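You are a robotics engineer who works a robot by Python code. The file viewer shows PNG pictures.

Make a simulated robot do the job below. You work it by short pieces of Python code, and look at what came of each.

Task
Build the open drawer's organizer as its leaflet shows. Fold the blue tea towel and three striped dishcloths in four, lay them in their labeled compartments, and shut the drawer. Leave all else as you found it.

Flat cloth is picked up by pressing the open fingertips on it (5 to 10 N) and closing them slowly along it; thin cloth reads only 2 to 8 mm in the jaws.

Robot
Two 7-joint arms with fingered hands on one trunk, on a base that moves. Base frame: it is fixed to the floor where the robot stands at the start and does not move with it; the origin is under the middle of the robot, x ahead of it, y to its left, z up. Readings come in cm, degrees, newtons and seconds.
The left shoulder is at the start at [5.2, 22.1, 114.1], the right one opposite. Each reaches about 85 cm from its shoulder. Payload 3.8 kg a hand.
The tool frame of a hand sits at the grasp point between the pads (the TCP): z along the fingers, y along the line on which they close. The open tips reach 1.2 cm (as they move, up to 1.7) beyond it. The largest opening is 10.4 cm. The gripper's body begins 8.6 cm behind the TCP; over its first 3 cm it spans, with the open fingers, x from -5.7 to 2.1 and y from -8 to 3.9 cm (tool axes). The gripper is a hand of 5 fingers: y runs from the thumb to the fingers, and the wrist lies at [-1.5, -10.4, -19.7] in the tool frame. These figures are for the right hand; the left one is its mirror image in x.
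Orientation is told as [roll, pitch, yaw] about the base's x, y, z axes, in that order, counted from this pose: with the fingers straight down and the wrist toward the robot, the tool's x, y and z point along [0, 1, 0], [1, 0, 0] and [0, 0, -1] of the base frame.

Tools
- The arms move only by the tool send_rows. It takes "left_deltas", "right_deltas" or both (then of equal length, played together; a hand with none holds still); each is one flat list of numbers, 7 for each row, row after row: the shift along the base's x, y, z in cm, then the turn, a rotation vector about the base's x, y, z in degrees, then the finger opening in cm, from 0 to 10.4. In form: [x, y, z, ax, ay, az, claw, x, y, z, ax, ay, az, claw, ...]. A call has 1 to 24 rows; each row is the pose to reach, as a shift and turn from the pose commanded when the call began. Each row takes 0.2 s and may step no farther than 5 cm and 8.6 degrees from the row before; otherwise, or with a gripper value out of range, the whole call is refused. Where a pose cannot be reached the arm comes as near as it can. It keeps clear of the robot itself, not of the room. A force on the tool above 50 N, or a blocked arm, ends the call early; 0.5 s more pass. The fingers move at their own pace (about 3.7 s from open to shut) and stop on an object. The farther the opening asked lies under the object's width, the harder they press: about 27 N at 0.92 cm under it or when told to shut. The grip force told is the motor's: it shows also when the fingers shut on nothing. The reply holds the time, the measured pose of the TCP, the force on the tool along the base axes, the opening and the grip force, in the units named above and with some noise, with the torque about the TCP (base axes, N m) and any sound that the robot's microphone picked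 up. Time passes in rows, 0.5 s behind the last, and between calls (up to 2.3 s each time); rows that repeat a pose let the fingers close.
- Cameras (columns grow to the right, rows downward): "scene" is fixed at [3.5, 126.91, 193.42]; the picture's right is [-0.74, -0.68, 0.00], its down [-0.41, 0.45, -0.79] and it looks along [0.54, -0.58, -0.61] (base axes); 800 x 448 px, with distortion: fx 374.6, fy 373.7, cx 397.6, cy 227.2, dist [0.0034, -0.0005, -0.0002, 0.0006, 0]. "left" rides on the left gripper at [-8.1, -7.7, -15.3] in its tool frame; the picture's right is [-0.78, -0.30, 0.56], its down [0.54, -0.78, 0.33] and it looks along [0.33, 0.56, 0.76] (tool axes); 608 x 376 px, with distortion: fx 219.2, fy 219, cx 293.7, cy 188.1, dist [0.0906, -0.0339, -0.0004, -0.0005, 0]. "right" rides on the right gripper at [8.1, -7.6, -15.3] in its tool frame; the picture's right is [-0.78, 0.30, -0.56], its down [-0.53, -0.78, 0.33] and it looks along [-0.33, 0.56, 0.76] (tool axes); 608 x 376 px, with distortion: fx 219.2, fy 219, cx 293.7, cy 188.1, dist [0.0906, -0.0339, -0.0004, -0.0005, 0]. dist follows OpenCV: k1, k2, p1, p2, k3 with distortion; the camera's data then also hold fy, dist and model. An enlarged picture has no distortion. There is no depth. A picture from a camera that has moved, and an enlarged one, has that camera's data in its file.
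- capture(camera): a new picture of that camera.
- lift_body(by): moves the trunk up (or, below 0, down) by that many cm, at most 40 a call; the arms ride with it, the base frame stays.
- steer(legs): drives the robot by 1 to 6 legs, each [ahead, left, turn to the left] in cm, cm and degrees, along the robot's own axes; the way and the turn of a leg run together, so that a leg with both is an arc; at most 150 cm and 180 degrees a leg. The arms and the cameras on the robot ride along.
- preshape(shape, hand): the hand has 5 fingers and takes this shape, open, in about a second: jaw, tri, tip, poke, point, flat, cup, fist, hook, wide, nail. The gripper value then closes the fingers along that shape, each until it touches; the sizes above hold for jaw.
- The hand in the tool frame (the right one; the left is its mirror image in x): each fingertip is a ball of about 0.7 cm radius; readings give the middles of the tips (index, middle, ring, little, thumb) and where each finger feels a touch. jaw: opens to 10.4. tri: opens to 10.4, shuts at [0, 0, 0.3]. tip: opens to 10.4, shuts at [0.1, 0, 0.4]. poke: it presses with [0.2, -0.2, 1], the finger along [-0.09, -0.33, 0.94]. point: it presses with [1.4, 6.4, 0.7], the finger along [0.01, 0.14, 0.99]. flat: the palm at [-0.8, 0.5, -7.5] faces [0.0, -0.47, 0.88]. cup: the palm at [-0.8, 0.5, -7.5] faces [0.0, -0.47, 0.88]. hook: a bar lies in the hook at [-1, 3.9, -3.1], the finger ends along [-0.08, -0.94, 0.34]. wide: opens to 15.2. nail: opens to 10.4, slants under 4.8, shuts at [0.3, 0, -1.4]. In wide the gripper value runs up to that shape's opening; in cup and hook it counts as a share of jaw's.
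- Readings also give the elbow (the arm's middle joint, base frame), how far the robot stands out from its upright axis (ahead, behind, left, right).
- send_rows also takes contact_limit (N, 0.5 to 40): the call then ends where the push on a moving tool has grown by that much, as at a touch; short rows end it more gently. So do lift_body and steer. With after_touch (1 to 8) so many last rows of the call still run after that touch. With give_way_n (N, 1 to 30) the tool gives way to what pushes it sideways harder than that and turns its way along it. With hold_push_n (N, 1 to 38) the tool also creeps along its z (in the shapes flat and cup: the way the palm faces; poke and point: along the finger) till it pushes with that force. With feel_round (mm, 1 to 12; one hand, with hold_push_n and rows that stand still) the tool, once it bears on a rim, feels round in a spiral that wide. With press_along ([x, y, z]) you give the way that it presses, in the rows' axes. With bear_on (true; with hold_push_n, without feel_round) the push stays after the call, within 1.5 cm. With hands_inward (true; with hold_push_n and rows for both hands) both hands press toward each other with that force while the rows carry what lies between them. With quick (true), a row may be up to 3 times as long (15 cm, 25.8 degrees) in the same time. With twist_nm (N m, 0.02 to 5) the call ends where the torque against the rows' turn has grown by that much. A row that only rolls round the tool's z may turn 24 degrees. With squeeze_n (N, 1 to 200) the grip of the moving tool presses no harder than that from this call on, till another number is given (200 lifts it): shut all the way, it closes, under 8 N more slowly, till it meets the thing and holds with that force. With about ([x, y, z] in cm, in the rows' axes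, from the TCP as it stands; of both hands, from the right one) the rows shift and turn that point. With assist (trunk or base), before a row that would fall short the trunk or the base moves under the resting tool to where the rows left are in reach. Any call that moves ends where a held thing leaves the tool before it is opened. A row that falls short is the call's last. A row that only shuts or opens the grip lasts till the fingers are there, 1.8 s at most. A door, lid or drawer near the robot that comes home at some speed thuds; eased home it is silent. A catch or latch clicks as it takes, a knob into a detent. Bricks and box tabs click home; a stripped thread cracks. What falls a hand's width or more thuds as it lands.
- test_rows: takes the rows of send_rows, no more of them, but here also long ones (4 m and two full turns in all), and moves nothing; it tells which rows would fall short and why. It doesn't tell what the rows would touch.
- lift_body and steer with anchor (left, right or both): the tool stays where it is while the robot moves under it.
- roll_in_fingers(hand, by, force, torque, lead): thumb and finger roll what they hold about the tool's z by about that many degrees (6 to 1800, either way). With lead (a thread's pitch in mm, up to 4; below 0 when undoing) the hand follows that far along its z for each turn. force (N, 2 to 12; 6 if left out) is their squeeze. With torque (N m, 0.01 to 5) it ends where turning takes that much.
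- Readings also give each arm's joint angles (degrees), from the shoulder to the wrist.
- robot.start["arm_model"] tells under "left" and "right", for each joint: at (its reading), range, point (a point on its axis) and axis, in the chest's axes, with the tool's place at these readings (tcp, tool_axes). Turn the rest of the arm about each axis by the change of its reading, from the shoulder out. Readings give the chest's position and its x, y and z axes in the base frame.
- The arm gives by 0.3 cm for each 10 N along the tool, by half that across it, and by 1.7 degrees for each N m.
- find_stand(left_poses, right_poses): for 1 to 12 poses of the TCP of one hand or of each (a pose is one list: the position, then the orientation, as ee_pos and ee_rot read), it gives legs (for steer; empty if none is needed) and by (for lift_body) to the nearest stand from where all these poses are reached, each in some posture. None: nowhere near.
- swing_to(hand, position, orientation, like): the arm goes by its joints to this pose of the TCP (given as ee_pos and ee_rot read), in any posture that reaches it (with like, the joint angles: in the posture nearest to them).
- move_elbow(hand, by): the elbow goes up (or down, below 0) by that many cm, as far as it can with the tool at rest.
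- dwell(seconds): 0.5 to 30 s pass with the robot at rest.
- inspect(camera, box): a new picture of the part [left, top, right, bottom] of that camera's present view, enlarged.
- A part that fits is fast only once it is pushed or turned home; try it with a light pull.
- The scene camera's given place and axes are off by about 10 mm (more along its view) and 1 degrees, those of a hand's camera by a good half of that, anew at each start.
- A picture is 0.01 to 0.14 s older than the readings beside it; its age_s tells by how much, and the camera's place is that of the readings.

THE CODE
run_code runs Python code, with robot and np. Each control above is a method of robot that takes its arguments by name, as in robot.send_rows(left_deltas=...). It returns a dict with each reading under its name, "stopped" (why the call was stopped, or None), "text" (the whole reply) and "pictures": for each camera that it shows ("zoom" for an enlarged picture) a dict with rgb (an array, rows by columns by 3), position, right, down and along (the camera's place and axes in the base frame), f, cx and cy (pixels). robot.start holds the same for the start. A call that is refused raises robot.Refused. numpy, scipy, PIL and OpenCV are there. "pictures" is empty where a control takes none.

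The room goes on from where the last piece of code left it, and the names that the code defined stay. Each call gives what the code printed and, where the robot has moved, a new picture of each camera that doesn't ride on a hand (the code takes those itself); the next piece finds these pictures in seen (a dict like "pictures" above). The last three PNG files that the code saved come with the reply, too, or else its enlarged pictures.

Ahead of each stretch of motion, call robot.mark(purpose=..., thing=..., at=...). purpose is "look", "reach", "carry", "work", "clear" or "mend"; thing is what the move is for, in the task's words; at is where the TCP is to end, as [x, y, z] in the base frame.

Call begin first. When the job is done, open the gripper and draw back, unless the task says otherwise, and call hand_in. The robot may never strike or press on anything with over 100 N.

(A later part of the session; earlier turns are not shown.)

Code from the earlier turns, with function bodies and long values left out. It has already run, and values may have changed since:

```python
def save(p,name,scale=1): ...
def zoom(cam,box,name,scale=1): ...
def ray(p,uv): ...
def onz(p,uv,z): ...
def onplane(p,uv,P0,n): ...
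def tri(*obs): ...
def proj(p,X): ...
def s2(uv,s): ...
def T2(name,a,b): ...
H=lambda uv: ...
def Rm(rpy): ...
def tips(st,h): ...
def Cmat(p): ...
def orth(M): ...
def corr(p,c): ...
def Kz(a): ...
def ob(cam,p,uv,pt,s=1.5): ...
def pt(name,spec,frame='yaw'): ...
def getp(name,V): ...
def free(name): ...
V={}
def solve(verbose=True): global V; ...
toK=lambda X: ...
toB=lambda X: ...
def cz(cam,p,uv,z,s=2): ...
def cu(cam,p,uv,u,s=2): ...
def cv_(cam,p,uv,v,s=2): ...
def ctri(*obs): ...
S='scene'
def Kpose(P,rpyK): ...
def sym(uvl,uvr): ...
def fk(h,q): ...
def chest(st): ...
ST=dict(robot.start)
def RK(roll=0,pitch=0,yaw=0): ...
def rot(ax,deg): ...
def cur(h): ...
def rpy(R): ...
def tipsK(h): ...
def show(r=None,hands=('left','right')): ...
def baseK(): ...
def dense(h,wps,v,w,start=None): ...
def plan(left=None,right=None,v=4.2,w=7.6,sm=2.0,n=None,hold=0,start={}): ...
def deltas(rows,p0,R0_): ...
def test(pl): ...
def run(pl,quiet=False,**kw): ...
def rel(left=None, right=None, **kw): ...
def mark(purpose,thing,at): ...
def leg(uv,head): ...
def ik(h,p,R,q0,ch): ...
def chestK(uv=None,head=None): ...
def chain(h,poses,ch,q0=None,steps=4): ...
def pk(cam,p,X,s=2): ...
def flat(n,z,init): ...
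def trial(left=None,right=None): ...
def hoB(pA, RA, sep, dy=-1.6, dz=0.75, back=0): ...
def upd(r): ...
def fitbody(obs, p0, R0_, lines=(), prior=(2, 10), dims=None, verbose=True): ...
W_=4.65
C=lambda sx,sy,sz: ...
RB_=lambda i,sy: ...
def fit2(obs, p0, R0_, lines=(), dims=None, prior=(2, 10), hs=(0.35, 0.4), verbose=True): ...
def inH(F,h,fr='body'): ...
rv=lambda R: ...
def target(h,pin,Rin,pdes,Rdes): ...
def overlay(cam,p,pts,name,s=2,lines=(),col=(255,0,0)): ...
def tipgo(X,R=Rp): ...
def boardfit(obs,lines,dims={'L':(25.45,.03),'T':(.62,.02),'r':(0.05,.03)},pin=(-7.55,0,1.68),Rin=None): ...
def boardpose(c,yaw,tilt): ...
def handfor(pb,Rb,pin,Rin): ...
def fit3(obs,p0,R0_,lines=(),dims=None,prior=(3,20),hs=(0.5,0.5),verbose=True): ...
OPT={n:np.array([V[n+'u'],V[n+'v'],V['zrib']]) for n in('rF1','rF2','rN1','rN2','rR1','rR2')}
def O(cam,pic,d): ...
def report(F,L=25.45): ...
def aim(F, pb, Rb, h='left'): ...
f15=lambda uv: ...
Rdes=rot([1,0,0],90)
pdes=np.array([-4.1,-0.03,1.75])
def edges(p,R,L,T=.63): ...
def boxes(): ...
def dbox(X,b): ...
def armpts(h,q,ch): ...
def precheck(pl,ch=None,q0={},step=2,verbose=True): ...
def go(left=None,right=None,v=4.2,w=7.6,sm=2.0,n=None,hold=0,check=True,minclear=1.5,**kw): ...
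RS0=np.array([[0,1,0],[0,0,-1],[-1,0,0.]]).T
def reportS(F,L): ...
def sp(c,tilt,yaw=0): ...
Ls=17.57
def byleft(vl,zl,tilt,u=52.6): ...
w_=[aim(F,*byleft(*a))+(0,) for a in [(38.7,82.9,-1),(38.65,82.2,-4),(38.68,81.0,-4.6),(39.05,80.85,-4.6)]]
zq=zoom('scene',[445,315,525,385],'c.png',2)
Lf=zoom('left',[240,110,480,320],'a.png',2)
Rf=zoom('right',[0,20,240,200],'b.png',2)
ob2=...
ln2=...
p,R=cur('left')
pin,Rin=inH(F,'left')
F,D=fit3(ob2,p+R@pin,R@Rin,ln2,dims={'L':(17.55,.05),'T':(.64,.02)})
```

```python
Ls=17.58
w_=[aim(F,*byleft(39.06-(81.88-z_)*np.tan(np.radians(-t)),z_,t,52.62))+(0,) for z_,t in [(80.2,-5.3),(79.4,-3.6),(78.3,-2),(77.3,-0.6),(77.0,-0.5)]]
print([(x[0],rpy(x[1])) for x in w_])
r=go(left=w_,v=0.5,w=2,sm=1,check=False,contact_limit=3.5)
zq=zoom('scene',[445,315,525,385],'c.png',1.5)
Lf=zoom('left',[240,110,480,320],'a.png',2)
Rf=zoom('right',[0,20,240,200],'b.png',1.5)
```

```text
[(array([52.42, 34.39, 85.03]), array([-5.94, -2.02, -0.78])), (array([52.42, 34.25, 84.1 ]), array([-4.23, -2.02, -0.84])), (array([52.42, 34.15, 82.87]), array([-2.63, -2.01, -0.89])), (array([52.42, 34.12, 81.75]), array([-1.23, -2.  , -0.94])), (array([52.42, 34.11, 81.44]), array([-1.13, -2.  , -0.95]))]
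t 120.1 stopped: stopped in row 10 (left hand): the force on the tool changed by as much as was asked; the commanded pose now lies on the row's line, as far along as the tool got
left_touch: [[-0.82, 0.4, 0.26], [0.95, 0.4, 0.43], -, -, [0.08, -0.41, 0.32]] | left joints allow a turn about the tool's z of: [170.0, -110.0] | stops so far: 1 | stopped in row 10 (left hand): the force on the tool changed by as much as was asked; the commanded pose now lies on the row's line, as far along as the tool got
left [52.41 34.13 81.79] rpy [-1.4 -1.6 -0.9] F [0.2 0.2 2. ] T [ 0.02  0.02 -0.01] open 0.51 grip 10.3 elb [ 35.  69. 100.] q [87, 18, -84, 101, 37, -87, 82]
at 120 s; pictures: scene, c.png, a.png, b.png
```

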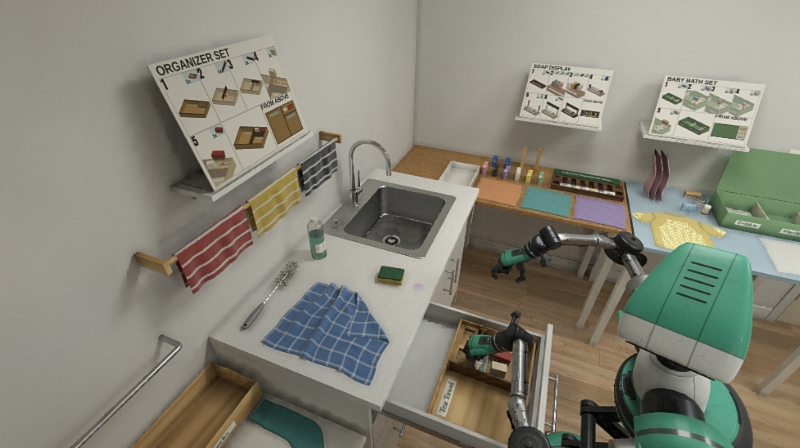

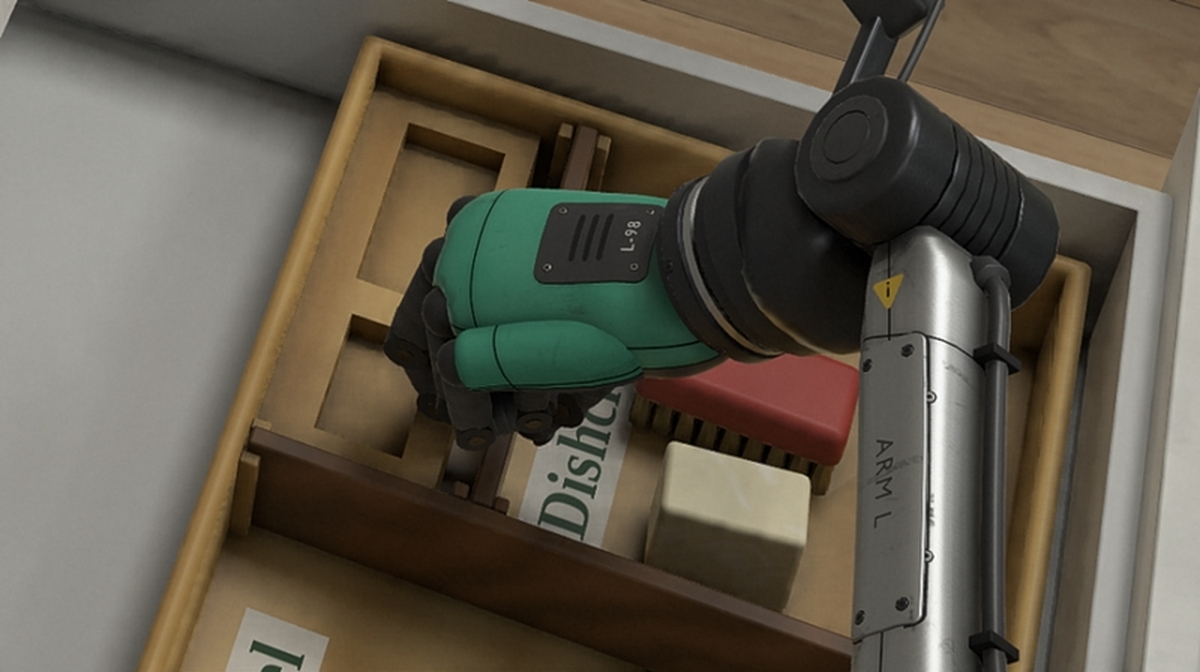

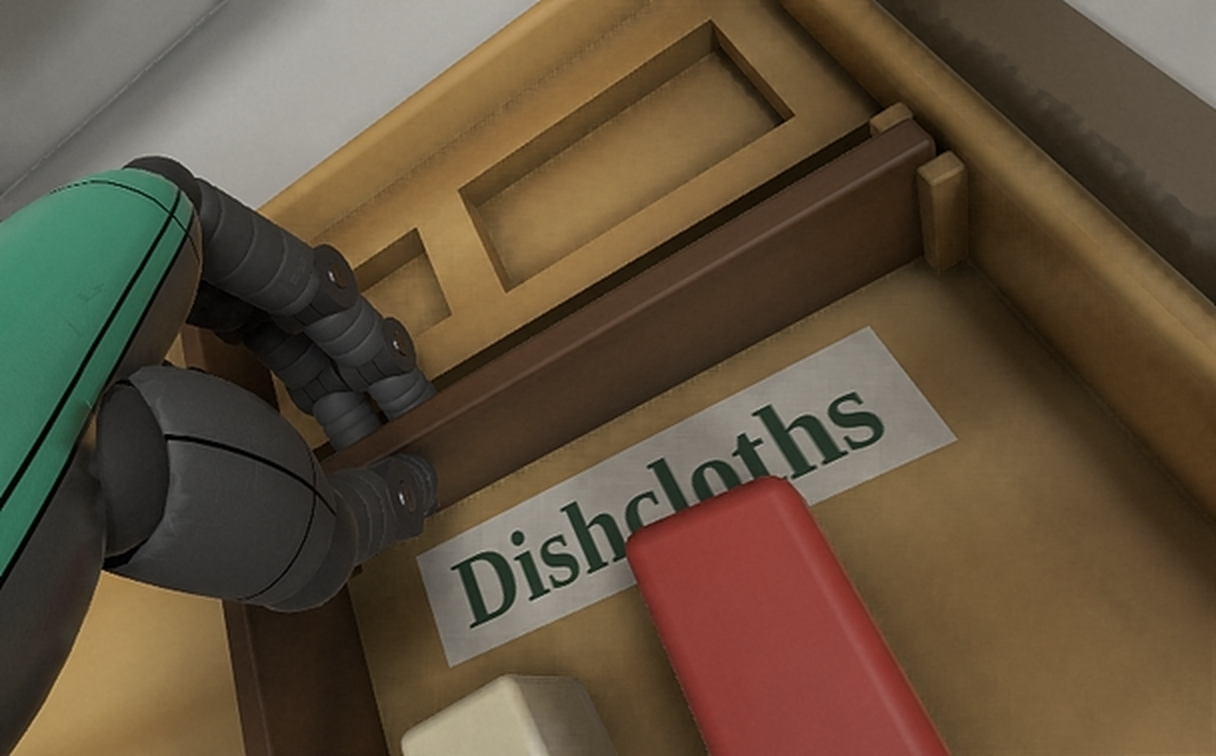

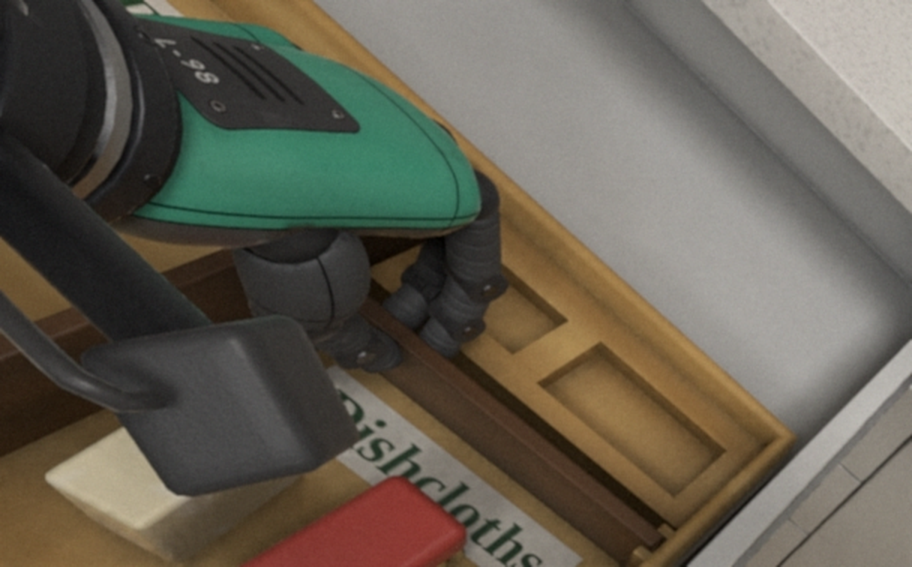

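```python
print('soap',[cz(S,zq,uv,80.7,1.5) for uv in [(669,440),(812,476),(808,547),(660,505)]])
p,R=cur('left')
mark('clear','short divider',[48,34.5,87])
r=rel(left=[[0,0,0.05,1.8]],squeeze_n=8)
mark('reach','soap',[45,34.6,80.6])
r=go(left=[(p+[0,0,3],R,2.2,1.5),((49,34.5,87),RK(0,0,2),6.2),((45.2,34.6,85),RK(0,0,5),6.2)],v=1.6)
zq=zoom('scene',[455,325,525,390],'c.png',2)
Lf=zoom('left',[240,110,480,340],'a.png',2)
print(ST['left_fingertips'])
```

```text
soap [array([47.3, 33.2, 80.7]), array([42.35, 32.72, 80.7 ]), array([42.04, 35.6 , 80.7 ]), array([47.11, 35.92, 80.7 ])]
t 121.6 stopped: None
left joints allow a turn about the tool's z of: [170.0, -110.0] | stops so far: 1
left [52.45 34.22 81.8 ] rpy [-1.5 -1.6 -0.9] F [-0.1 -0.2  0. ] T [ 0.03 -0.01  0.02] open 1.83 grip 0.1 elb [ 35.  69. 100.] q [87, 18, -84, 101, 37, -87, 82]
 pre left clear (3.9, 'palm', 'org', 0) joint margin (11, 6, 9) err 0.0 end elbow [ 35.  68. 100.] [  88.   16.  -82.  113.   40. -104.   93.]
10 rows: every row is in reach
t 124.0 stopped: None
left joints allow a turn about the tool's z of: [240.0, -90.0] | stops so far: 1
left [45.12 34.6  85.  ] rpy [ 0.4 -0.2  5. ] F [ 0.   0.  -0.1] T [0. 0. 0.] open 6.03 grip 0.1 elb [ 35.  68. 100.] q [88, 16, -82, 113, 40, -104, 93]
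[[-0.91, 3.72, 0.47], [0.92, 3.84, 0.35], [2.5, -0.68, -5.6], [3.63, -0.86, -6.16], [-0.08, -3.9, 0.26]]
at 124 s; pictures: scene, c.png, a.png
```

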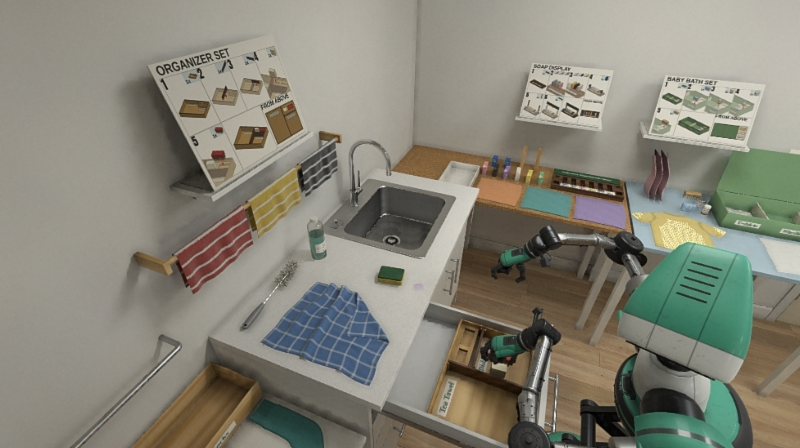

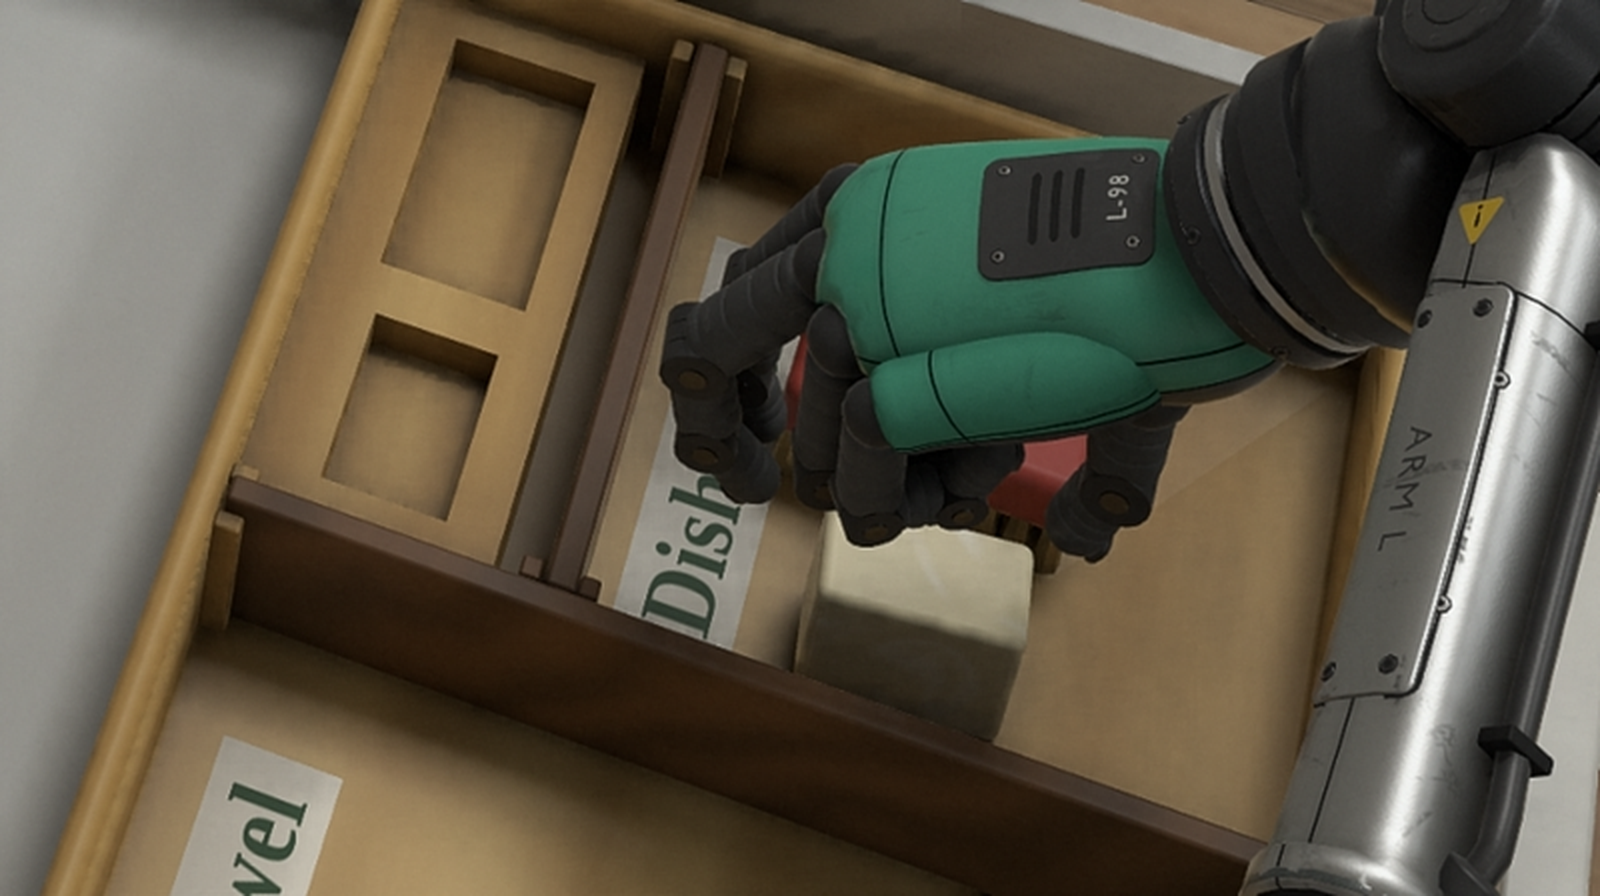

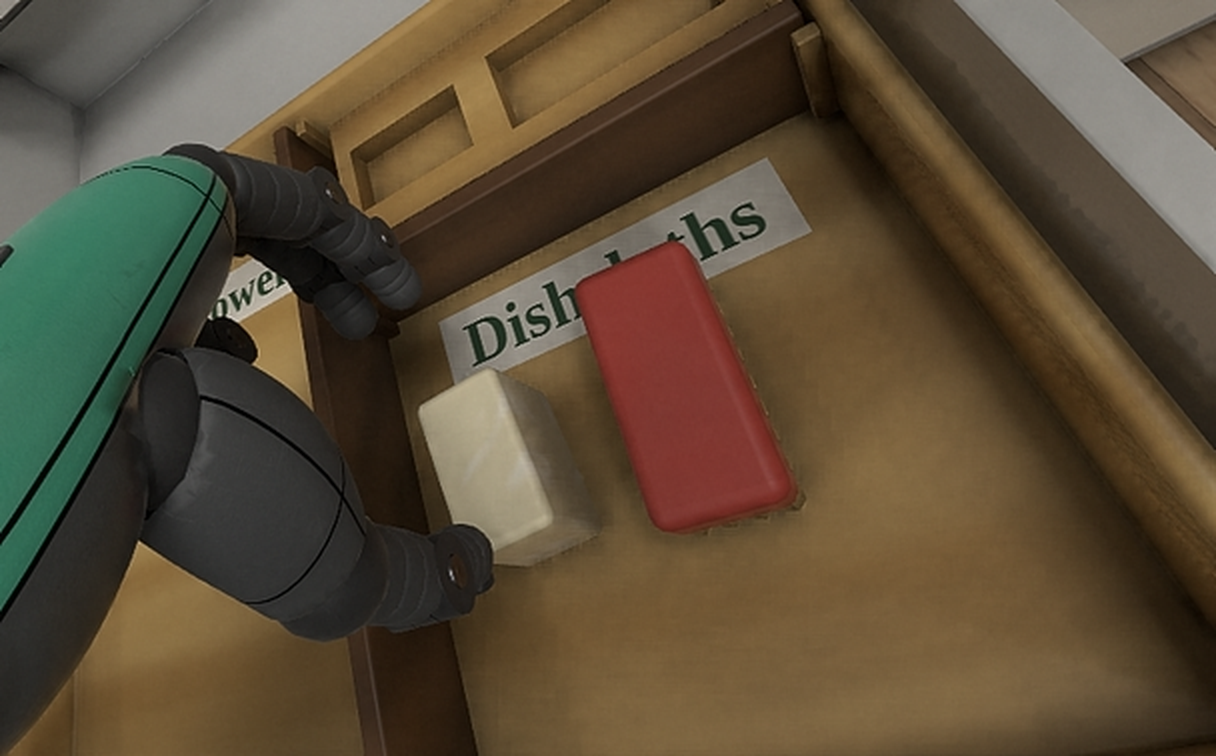

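```python
B=lambda a,b,c:(lambda D:(a*D['l']/2,b*D['w']/2,(c+1)*D['h']/2))
ob2=O(S,zq,{'pFR':(457,39),'pNR':(596,83),'pNL':(526,310),'pFL':(380,262),'qFR':(376,313),'qNR':(499,356),'qNL':(447,521),'qFL':(321,476),'tFR':(223,738)})
ob2+=O('left',Lf,{'lFR':(766,157),'lNR':(812,231),'lFL':(438,322),'qFR':(453,84),'qNR':(474,145),'qFL':(349,151),'pFL':(485,57),'pNL':(514,128)})
ob2+=[('left',Lf,(416,408),'body',B(1,1,1),.1),('left',Lf,(492,364),'body',B(1,-1,1),.1),('left',Lf,(553,524),'body',B(-1,-1,1),.1),('left',Lf,(601,538),'body',B(-1,-1,-1),.1),('left',Lf,(525,570),'body',B(-1,1,-1),.15),
 (S,zq,(1035,545),'body',B(-1,-1,1),.1),(S,zq,(1030,640),'body',B(-1,1,1),.1),(S,zq,(816,588),'body',B(1,1,1),.1),(S,zq,(996,745),'body',B(-1,1,-1),.1)]
F,D=fit3(ob2,np.array([44.7,34.35,77.23]),Kz(4.5),dims={'l':(4.9,.3),'w':(2.9,.3),'h':(3.5,.5)}); DS=D
print(F['body'][0],rv(F['body'][1]),'in hand',inH(F,'left')[0])
print('brush',[cz('left',Lf,uv,80.2) for uv in [(575,285),(682,238),(797,496),(660,537)]])
```

```text
res/sig [0.1, 0.1, -0.3, 0.6, -0.5, 0.6, 0.8, 0.1, -0.3, 0.2, -0.5, -0.3, -0.3, -0.3, -0.2, -0.0, 1.7, -1.5, 0.0, -0.2, 0.1, -0.1, -0.5, 0.7, -0.3, -0.2, 0.2, 0.1, 0.6, 0.0, 0.1, -0.3, -0.2, 0.8, -0.1, -0.8, -0.3, 0.2, 0.3, -0.3, 0.3, -0.4, -0.3, 0.2, 0.0, 0.3, -0.8, 0.4, 0.7, -0.2, 0.9, 0.0] {'l': 4.93, 'w': 2.81, 'h': 4.06}
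left off [ 0.44  0.15 -0.01 -0.05  0.16  0.26] right off [ 0. -0. -0. -0. -0. -0.] org [ 0.39  0.16 -0.71]
[44.68 35.03 77.37] [2.71 1.12 4.37] in hand [ 0.31 -0.86  7.63]
brush [array([48.57, 30.42, 80.2 ]), array([48.36, 26.98, 80.2 ]), array([40.85, 27.42, 80.2 ]), array([40.98, 30.9 , 80.2 ])]
at 124 s; pictures: none, as the robot has not moved
```

```python
Rg=RK(0,0,4.3)
r=go(left=[((44.35,34.72,83),Rg,6.2),((44.35,34.72,80.8),Rg,6.2)],v=1.2,sm=1.5,quiet=True)
r=rel(left=[[0,0,0,0]],squeeze_n=8)
print(ST['left_fingertips'])
Lf=zoom('left',[240,110,480,340],'a.png',1.5)
```

```text
pre left clear (2.6, 'palm', 'org', 5) joint margin (11, 6, 0) err 0.0 end elbow [34. 68. 98.] [  84.   17.  -86.  113.   36. -100.   95.]
6 rows: every row is in reach
t 126.9 stopped: None
left_touch: [[-0.84, 2.43, 0.36], [0.89, 2.37, 0.41], -, -, [0.03, -2.61, 0.31]] | left joints allow a turn about the tool's z of: [250.0, -80.0] | stops so far: 1
left [44.38 34.72 80.8 ] rpy [-0.2 -0.3  4.5] F [ 0.3  0.2 -0.1] T [-0.01 -0.04  0.  ] open 4.5 grip 8.2 elb [34. 68. 98.] q [84, 17, -87, 114, 35, -100, 96]
[[-0.8, 2.91, 0.44], [0.91, 2.9, 0.46], [2.49, -0.69, -6.09], [3.6, -0.79, -6.7], [-0.02, -3.0, 0.19]]
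at 127 s; pictures: scene, a.png
```

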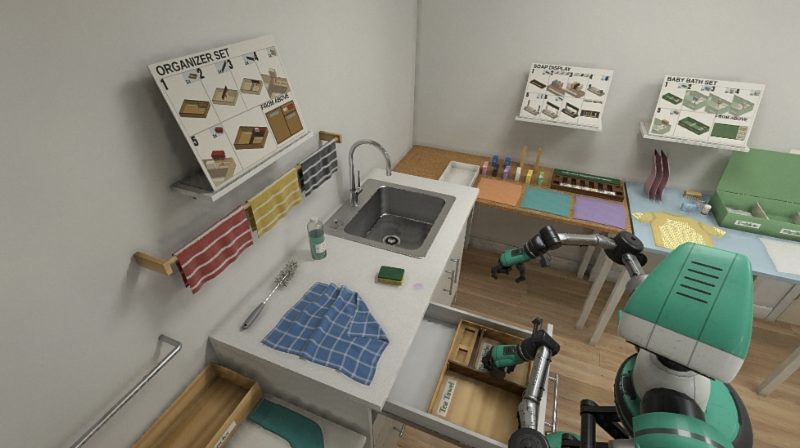

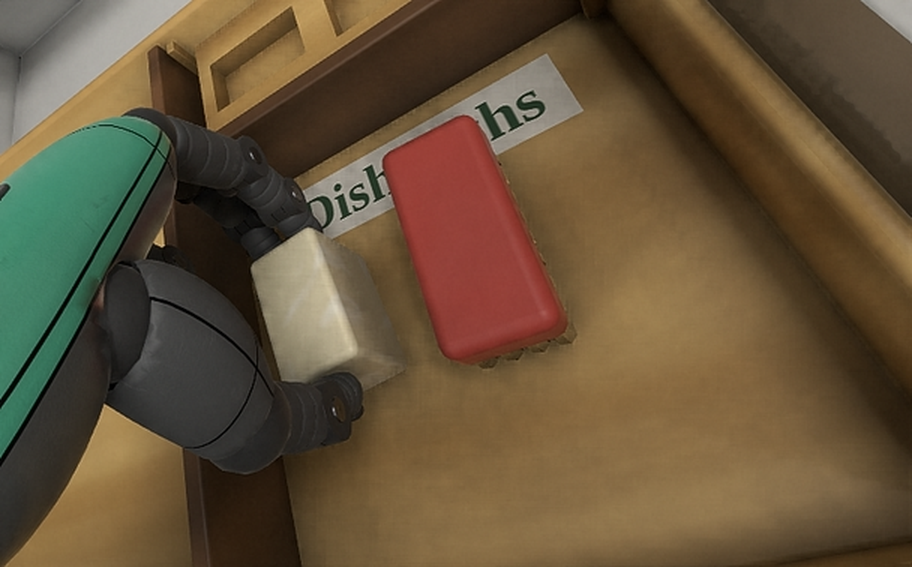

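```python
p,R=cur('left'); Rh=RK(0,0,-91)
mark('carry','soap',[57.35,34.2,82.5])
r=go(left=[(p+[0,0,6],R,0,2.5),((51,34.5,88.5),RK(0,0,-45),0),((57.35,34.2,87.5),RK(0,0,-88),0),((57.35,34.2,84.6),Rh,0,1.5)],w=7.8)
zq=zoom('scene',[440,320,510,380],'c.png',2)
Lf=zoom('left',[250,170,410,320],'a.png',2)
Rf=zoom('right',[60,40,260,200],'b.png',2)
```

```text
pre left clear (3.3, 'palm', 'org', 0) joint margin (11, 6, 2) err 0.0 end elbow [ 35.  67. 100.] [ 85.  14. -66.  66.  92. -73. -45.]
19 rows: every row is in reach
t 131.2 stopped: None
left_touch: [[-0.94, 2.48, 0.47], [0.92, 2.42, 0.35], -, -, [-0.09, -2.55, 0.34]] | left joints allow a turn about the tool's z of: [30.0, -170.0] | stops so far: 1
left [57.33 34.2  84.64] rpy [  0.    0.1 -91.3] F [ 0.5 -0.2 -0.4] T [ 0.05  0.04 -0.03] open 4.38 grip 8.4 elb [ 35.  67. 101.] q [88, 14, -70, 66, 95, -71, -45]
at 131 s; pictures: scene, c.png, a.png, b.png
```

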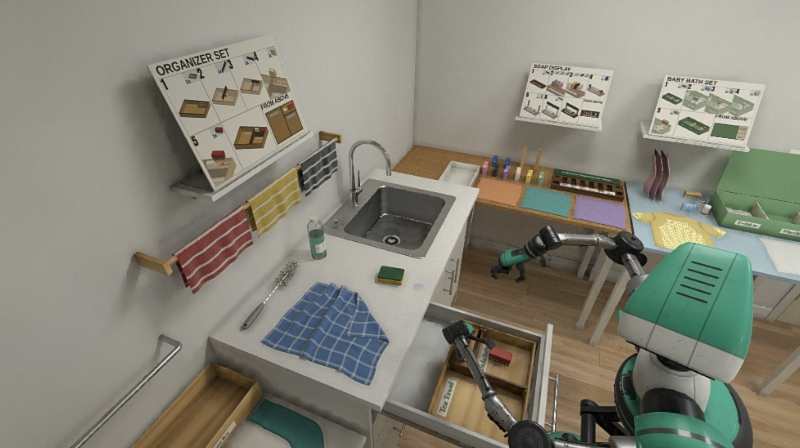

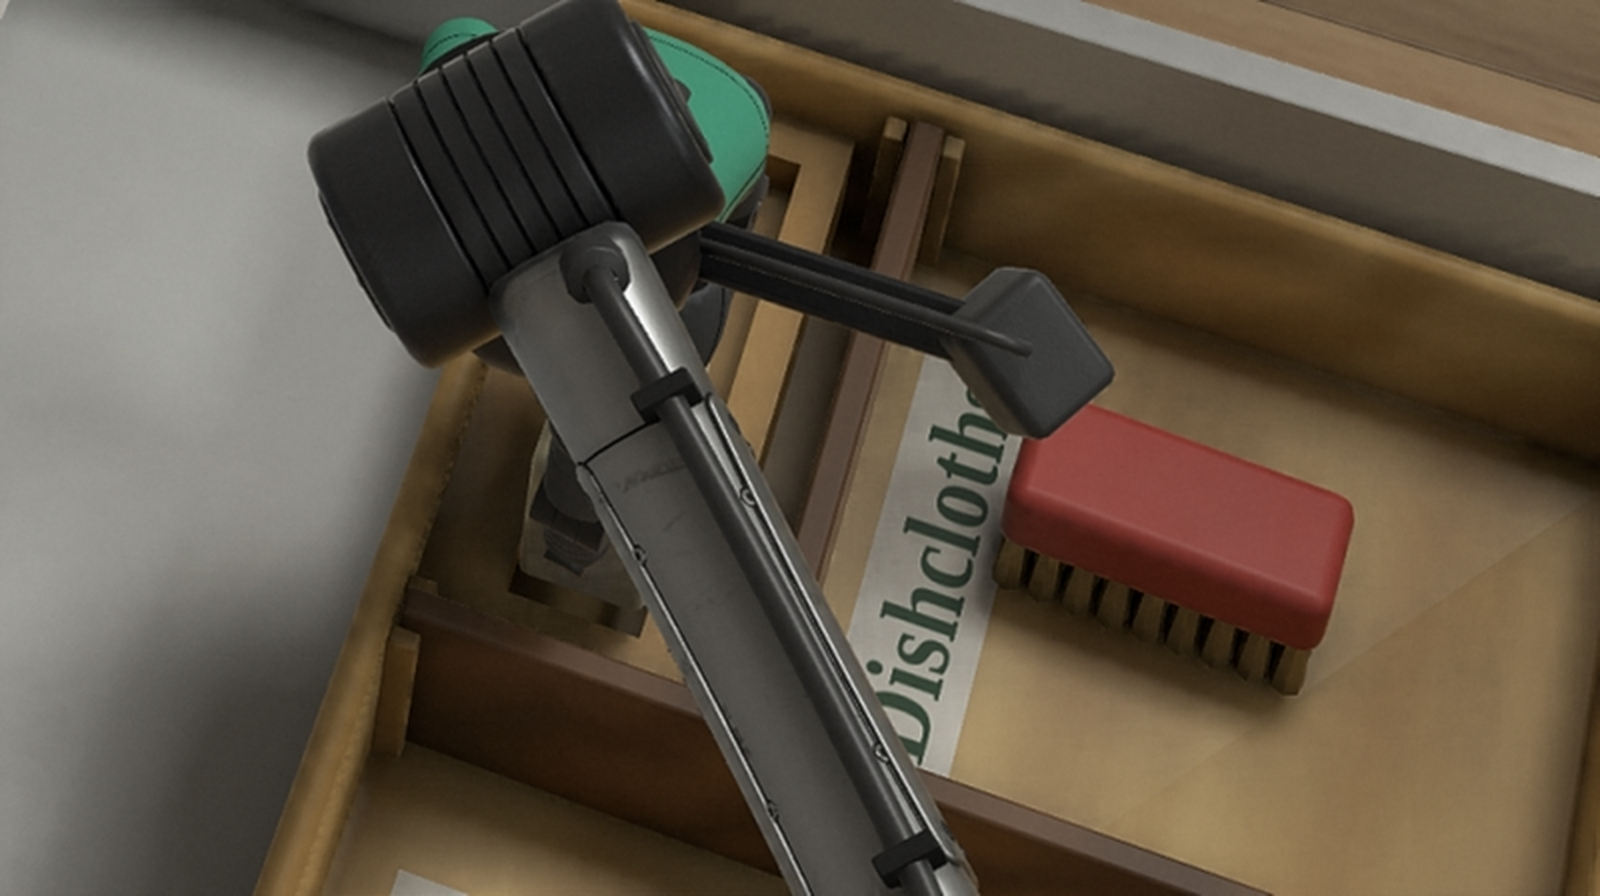

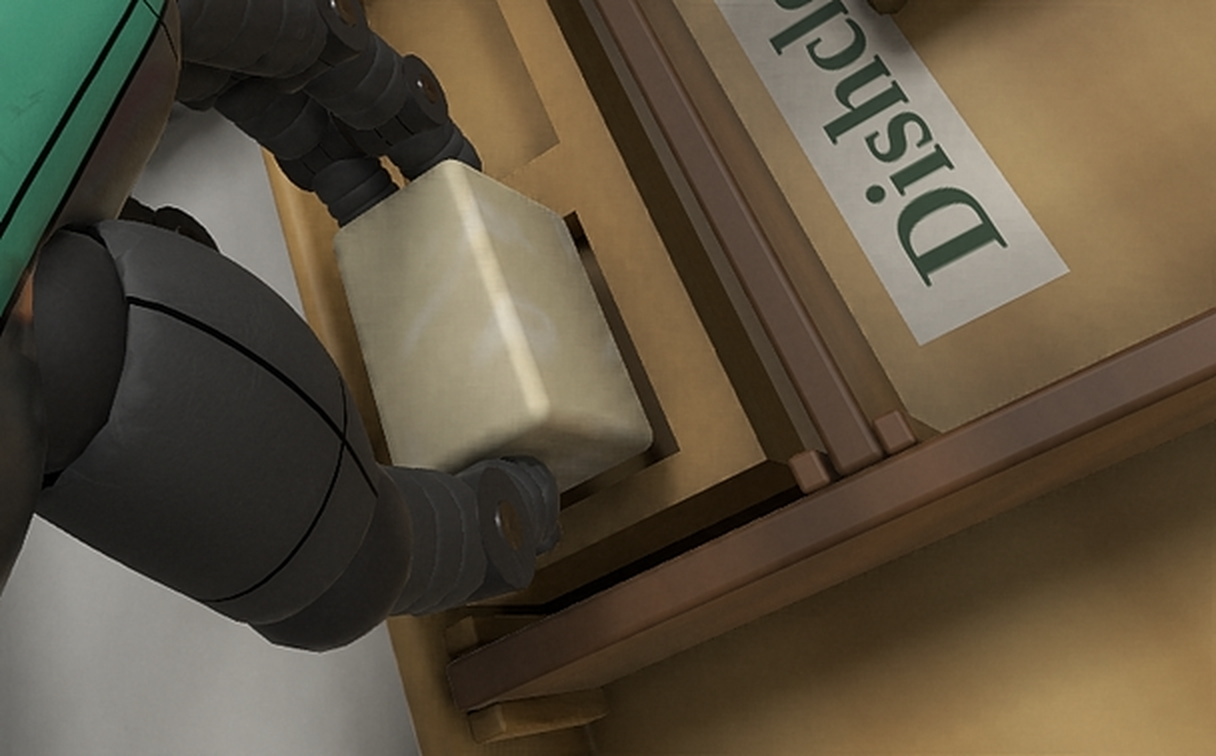

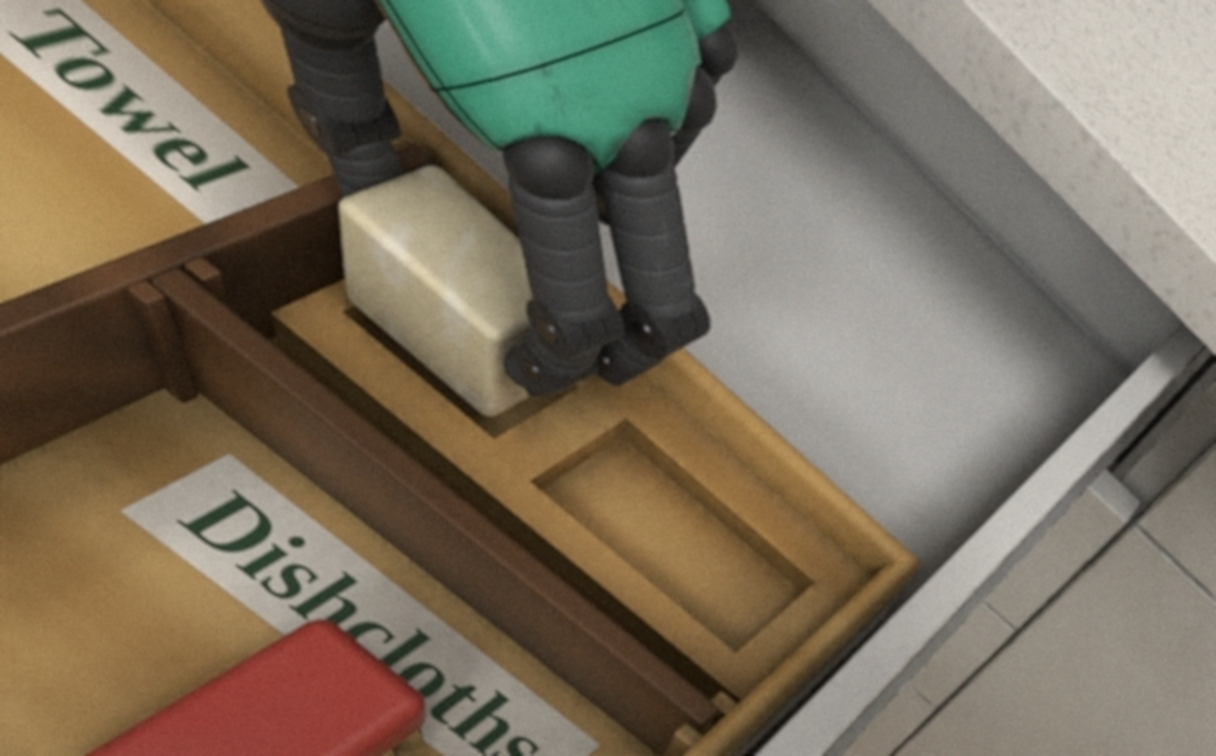

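```python
ob2=O(S,zq,{'qFL':(508,590),'qNL':(640,637),'pNR':(801,163),'rR2':(954,145),'rF1':(405,637)})
ob2+=O('left',Lf,{'qNR':(577,210),'qNL':(680,452),'pNL':(560,144),'bNL':(766,460),'lFL':(919,346),'lNL':(1069,270)})
ob2+=O('right',Rf,{'qNL':(344,311),'qNR':(494,437),'pNL':(531,482),'pFL':(627,420),'pFR':(814,582),'pNR':(733,652),'bNL':(272,315)})
ob2+=[('left',Lf,uv,'body',B(*b),.07) for uv,b in [((455,155),(-1,1,1)),((331,235),(-1,-1,1)),((541,412),(1,1,1)),((657,447),(1,1,-1)),((562,211),(-1,1,-1))]]
ob2+=[('right',Rf,uv,'body',B(*b),.07) for uv,b in [((336,201),(1,1,1)),((434,161),(1,-1,1)),((495,340),(-1,1,1)),((490,421),(-1,1,-1)),((345,298),(1,1,-1))]]+[(S,zq,(515,571),'body',B(1,-1,-1),.07)]
F,D=fit3(ob2,np.array([57.5,34.6,81]),Kz(90),dims={'l':(4.9,.1),'w':(2.85,.1),'h':(4,.2)})
p,R=inH(F,'org'); print('soap bottom in org',p,rv(R@Kz(-90)),'pocket',(V['qu0']+V['qu1'])/2,(V['qv0']+V['qv1'])/2)
```

```text
res/sig [-1.8, -0.6, 0.3, -0.2, -0.3, 0.4, -0.2, 0.8, 0.9, -0.3, -0.9, 0.9, -0.0, -1.8, -0.2, -0.0, -0.0, -0.7, 0.5, 0.2, 0.2, 0.5, -0.6, 1.4, 0.2, 1.5, -0.9, -0.5, -1.0, -0.9, -0.1, 0.2, 1.6, 0.4, 0.7, -2.1, -0.7, -0.2, -0.5, -0.2, 1.7, 0.7, 0.4, -0.7, 0.0, 1.3, -0.2, -0.4, 0.3, 0.4, 0.0, 0.5, -0.2, -0.1, 0.6, -0.5, 0.8, 0.0] {'l': 4.9, 'w': 2.89, 'h': 4.12}
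left off [ 0.16  0.54  0.04 -0.05 -0.09  0.36] right off [-0.03  0.09  0.36  1.01  0.07 -0.22] org [ 0.38  0.1  -0.57]
soap bottom in org [57.16 34.66 80.93] [ 0.6   0.09 -0.61] pocket 57.23722120619121 34.57714969902891
at 131 s; pictures: none, as the robot has not moved
```

```python
r=rel(left=[[0.06,-0.08,-x,0,0,0.5,0] for x in (0.3,0.7,1.1,1.5,1.8,2.1,2.4,2.7)],contact_limit=3)
Rf=zoom('right',[60,40,260,200],'b.png',1.5)
```

```text
t 133.2 stopped: stopped in row 7 (left hand): the force on the tool changed by as much as was asked; the commanded pose now lies on the row's line, as far along as the tool got
left_touch: [[-0.9, 2.35, 0.42], [0.92, 2.34, 0.44], -, -, [-0.08, -2.56, 0.27]] | left joints allow a turn about the tool's z of: [30.0, -170.0] | stops so far: 1 | stopped in row 7 (left hand): the force on the tool changed by as much as was asked; the commanded pose now lies on the row's line, as far along as the tool got
left [57.36 34.07 82.81] rpy [  0.    0.1 -90.8] F [-0.1 -0.1  1. ] T [-0.03  0.01 -0.03] open 4.44 grip 7.9 elb [ 35.  67. 100.] q [86, 14, -70, 65, 94, -70, -46]
at 133 s; pictures: scene, b.png
```

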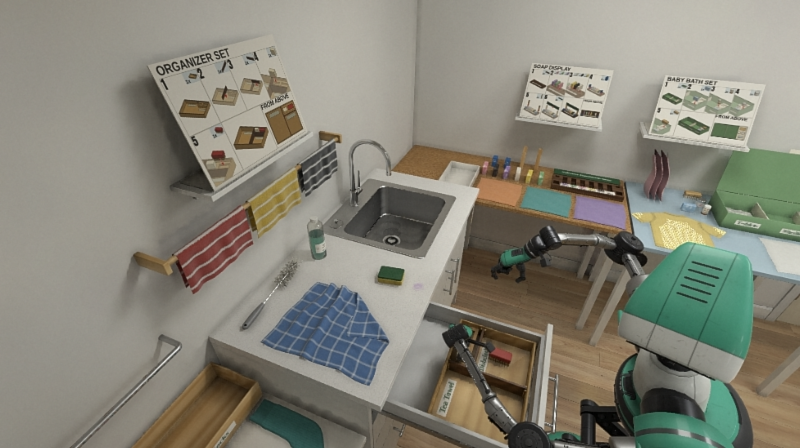

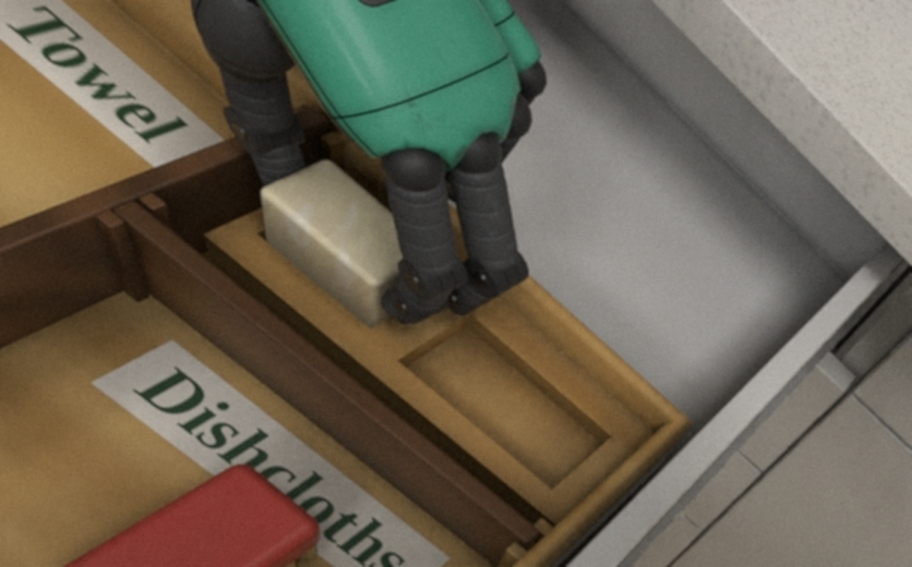

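```python
p,R=cur('left'); Rg=RK(0,0,-93.5)
mark('clear','soap',p+[0,0,3.5])
r=rel(left=[[0,0,0.05,5.4]])
mark('reach','brush',[44.97,28.54,80])
r=go(left=[(p+[0,0,3.5],R,5.4,1.8),((46,29,86),Rg,4.8),((44.97,28.54,83),Rg,4.8,1.8)],v=3.5)
zq=zoom('scene',[455,325,525,385],'c.png',2)
Lf=zoom('left',[230,130,470,330],'a.png',2)
Rf=zoom('right',[40,100,240,260],'b.png',2)
```

```text
t 134.5 stopped: None
left joints allow a turn about the tool's z of: [30.0, -170.0] | stops so far: 1
left [57.39 34.06 82.86] rpy [  0.    0.1 -90.7] F [ 0.3 -0.1  0.2] T [ 0.02  0.03 -0.02] open 5.34 grip 0.1 elb [ 35.  67. 100.] q [86, 14, -70, 65, 94, -70, -46]
 pre left clear (4.8, 'palm', 'org', 9) joint margin (37, 2, 0) err 0.0 end elbow [34. 69. 98.] [ 83.  18. -75.  93.  85. -65. -24.]
10 rows: every row is in reach
t 136.9 stopped: None
left joints allow a turn about the tool's z of: [100.0, -180.0] | stops so far: 1
left [44.95 28.6  82.95] rpy [  0.    0.1 -93.2] F [0.2 0.2 0. ] T [-0.02  0.03  0.  ] open 4.74 grip 0.1 elb [34. 69. 98.] q [83, 18, -75, 93, 85, -65, -23]
at 137 s; pictures: scene, c.png, a.png, b.png
```

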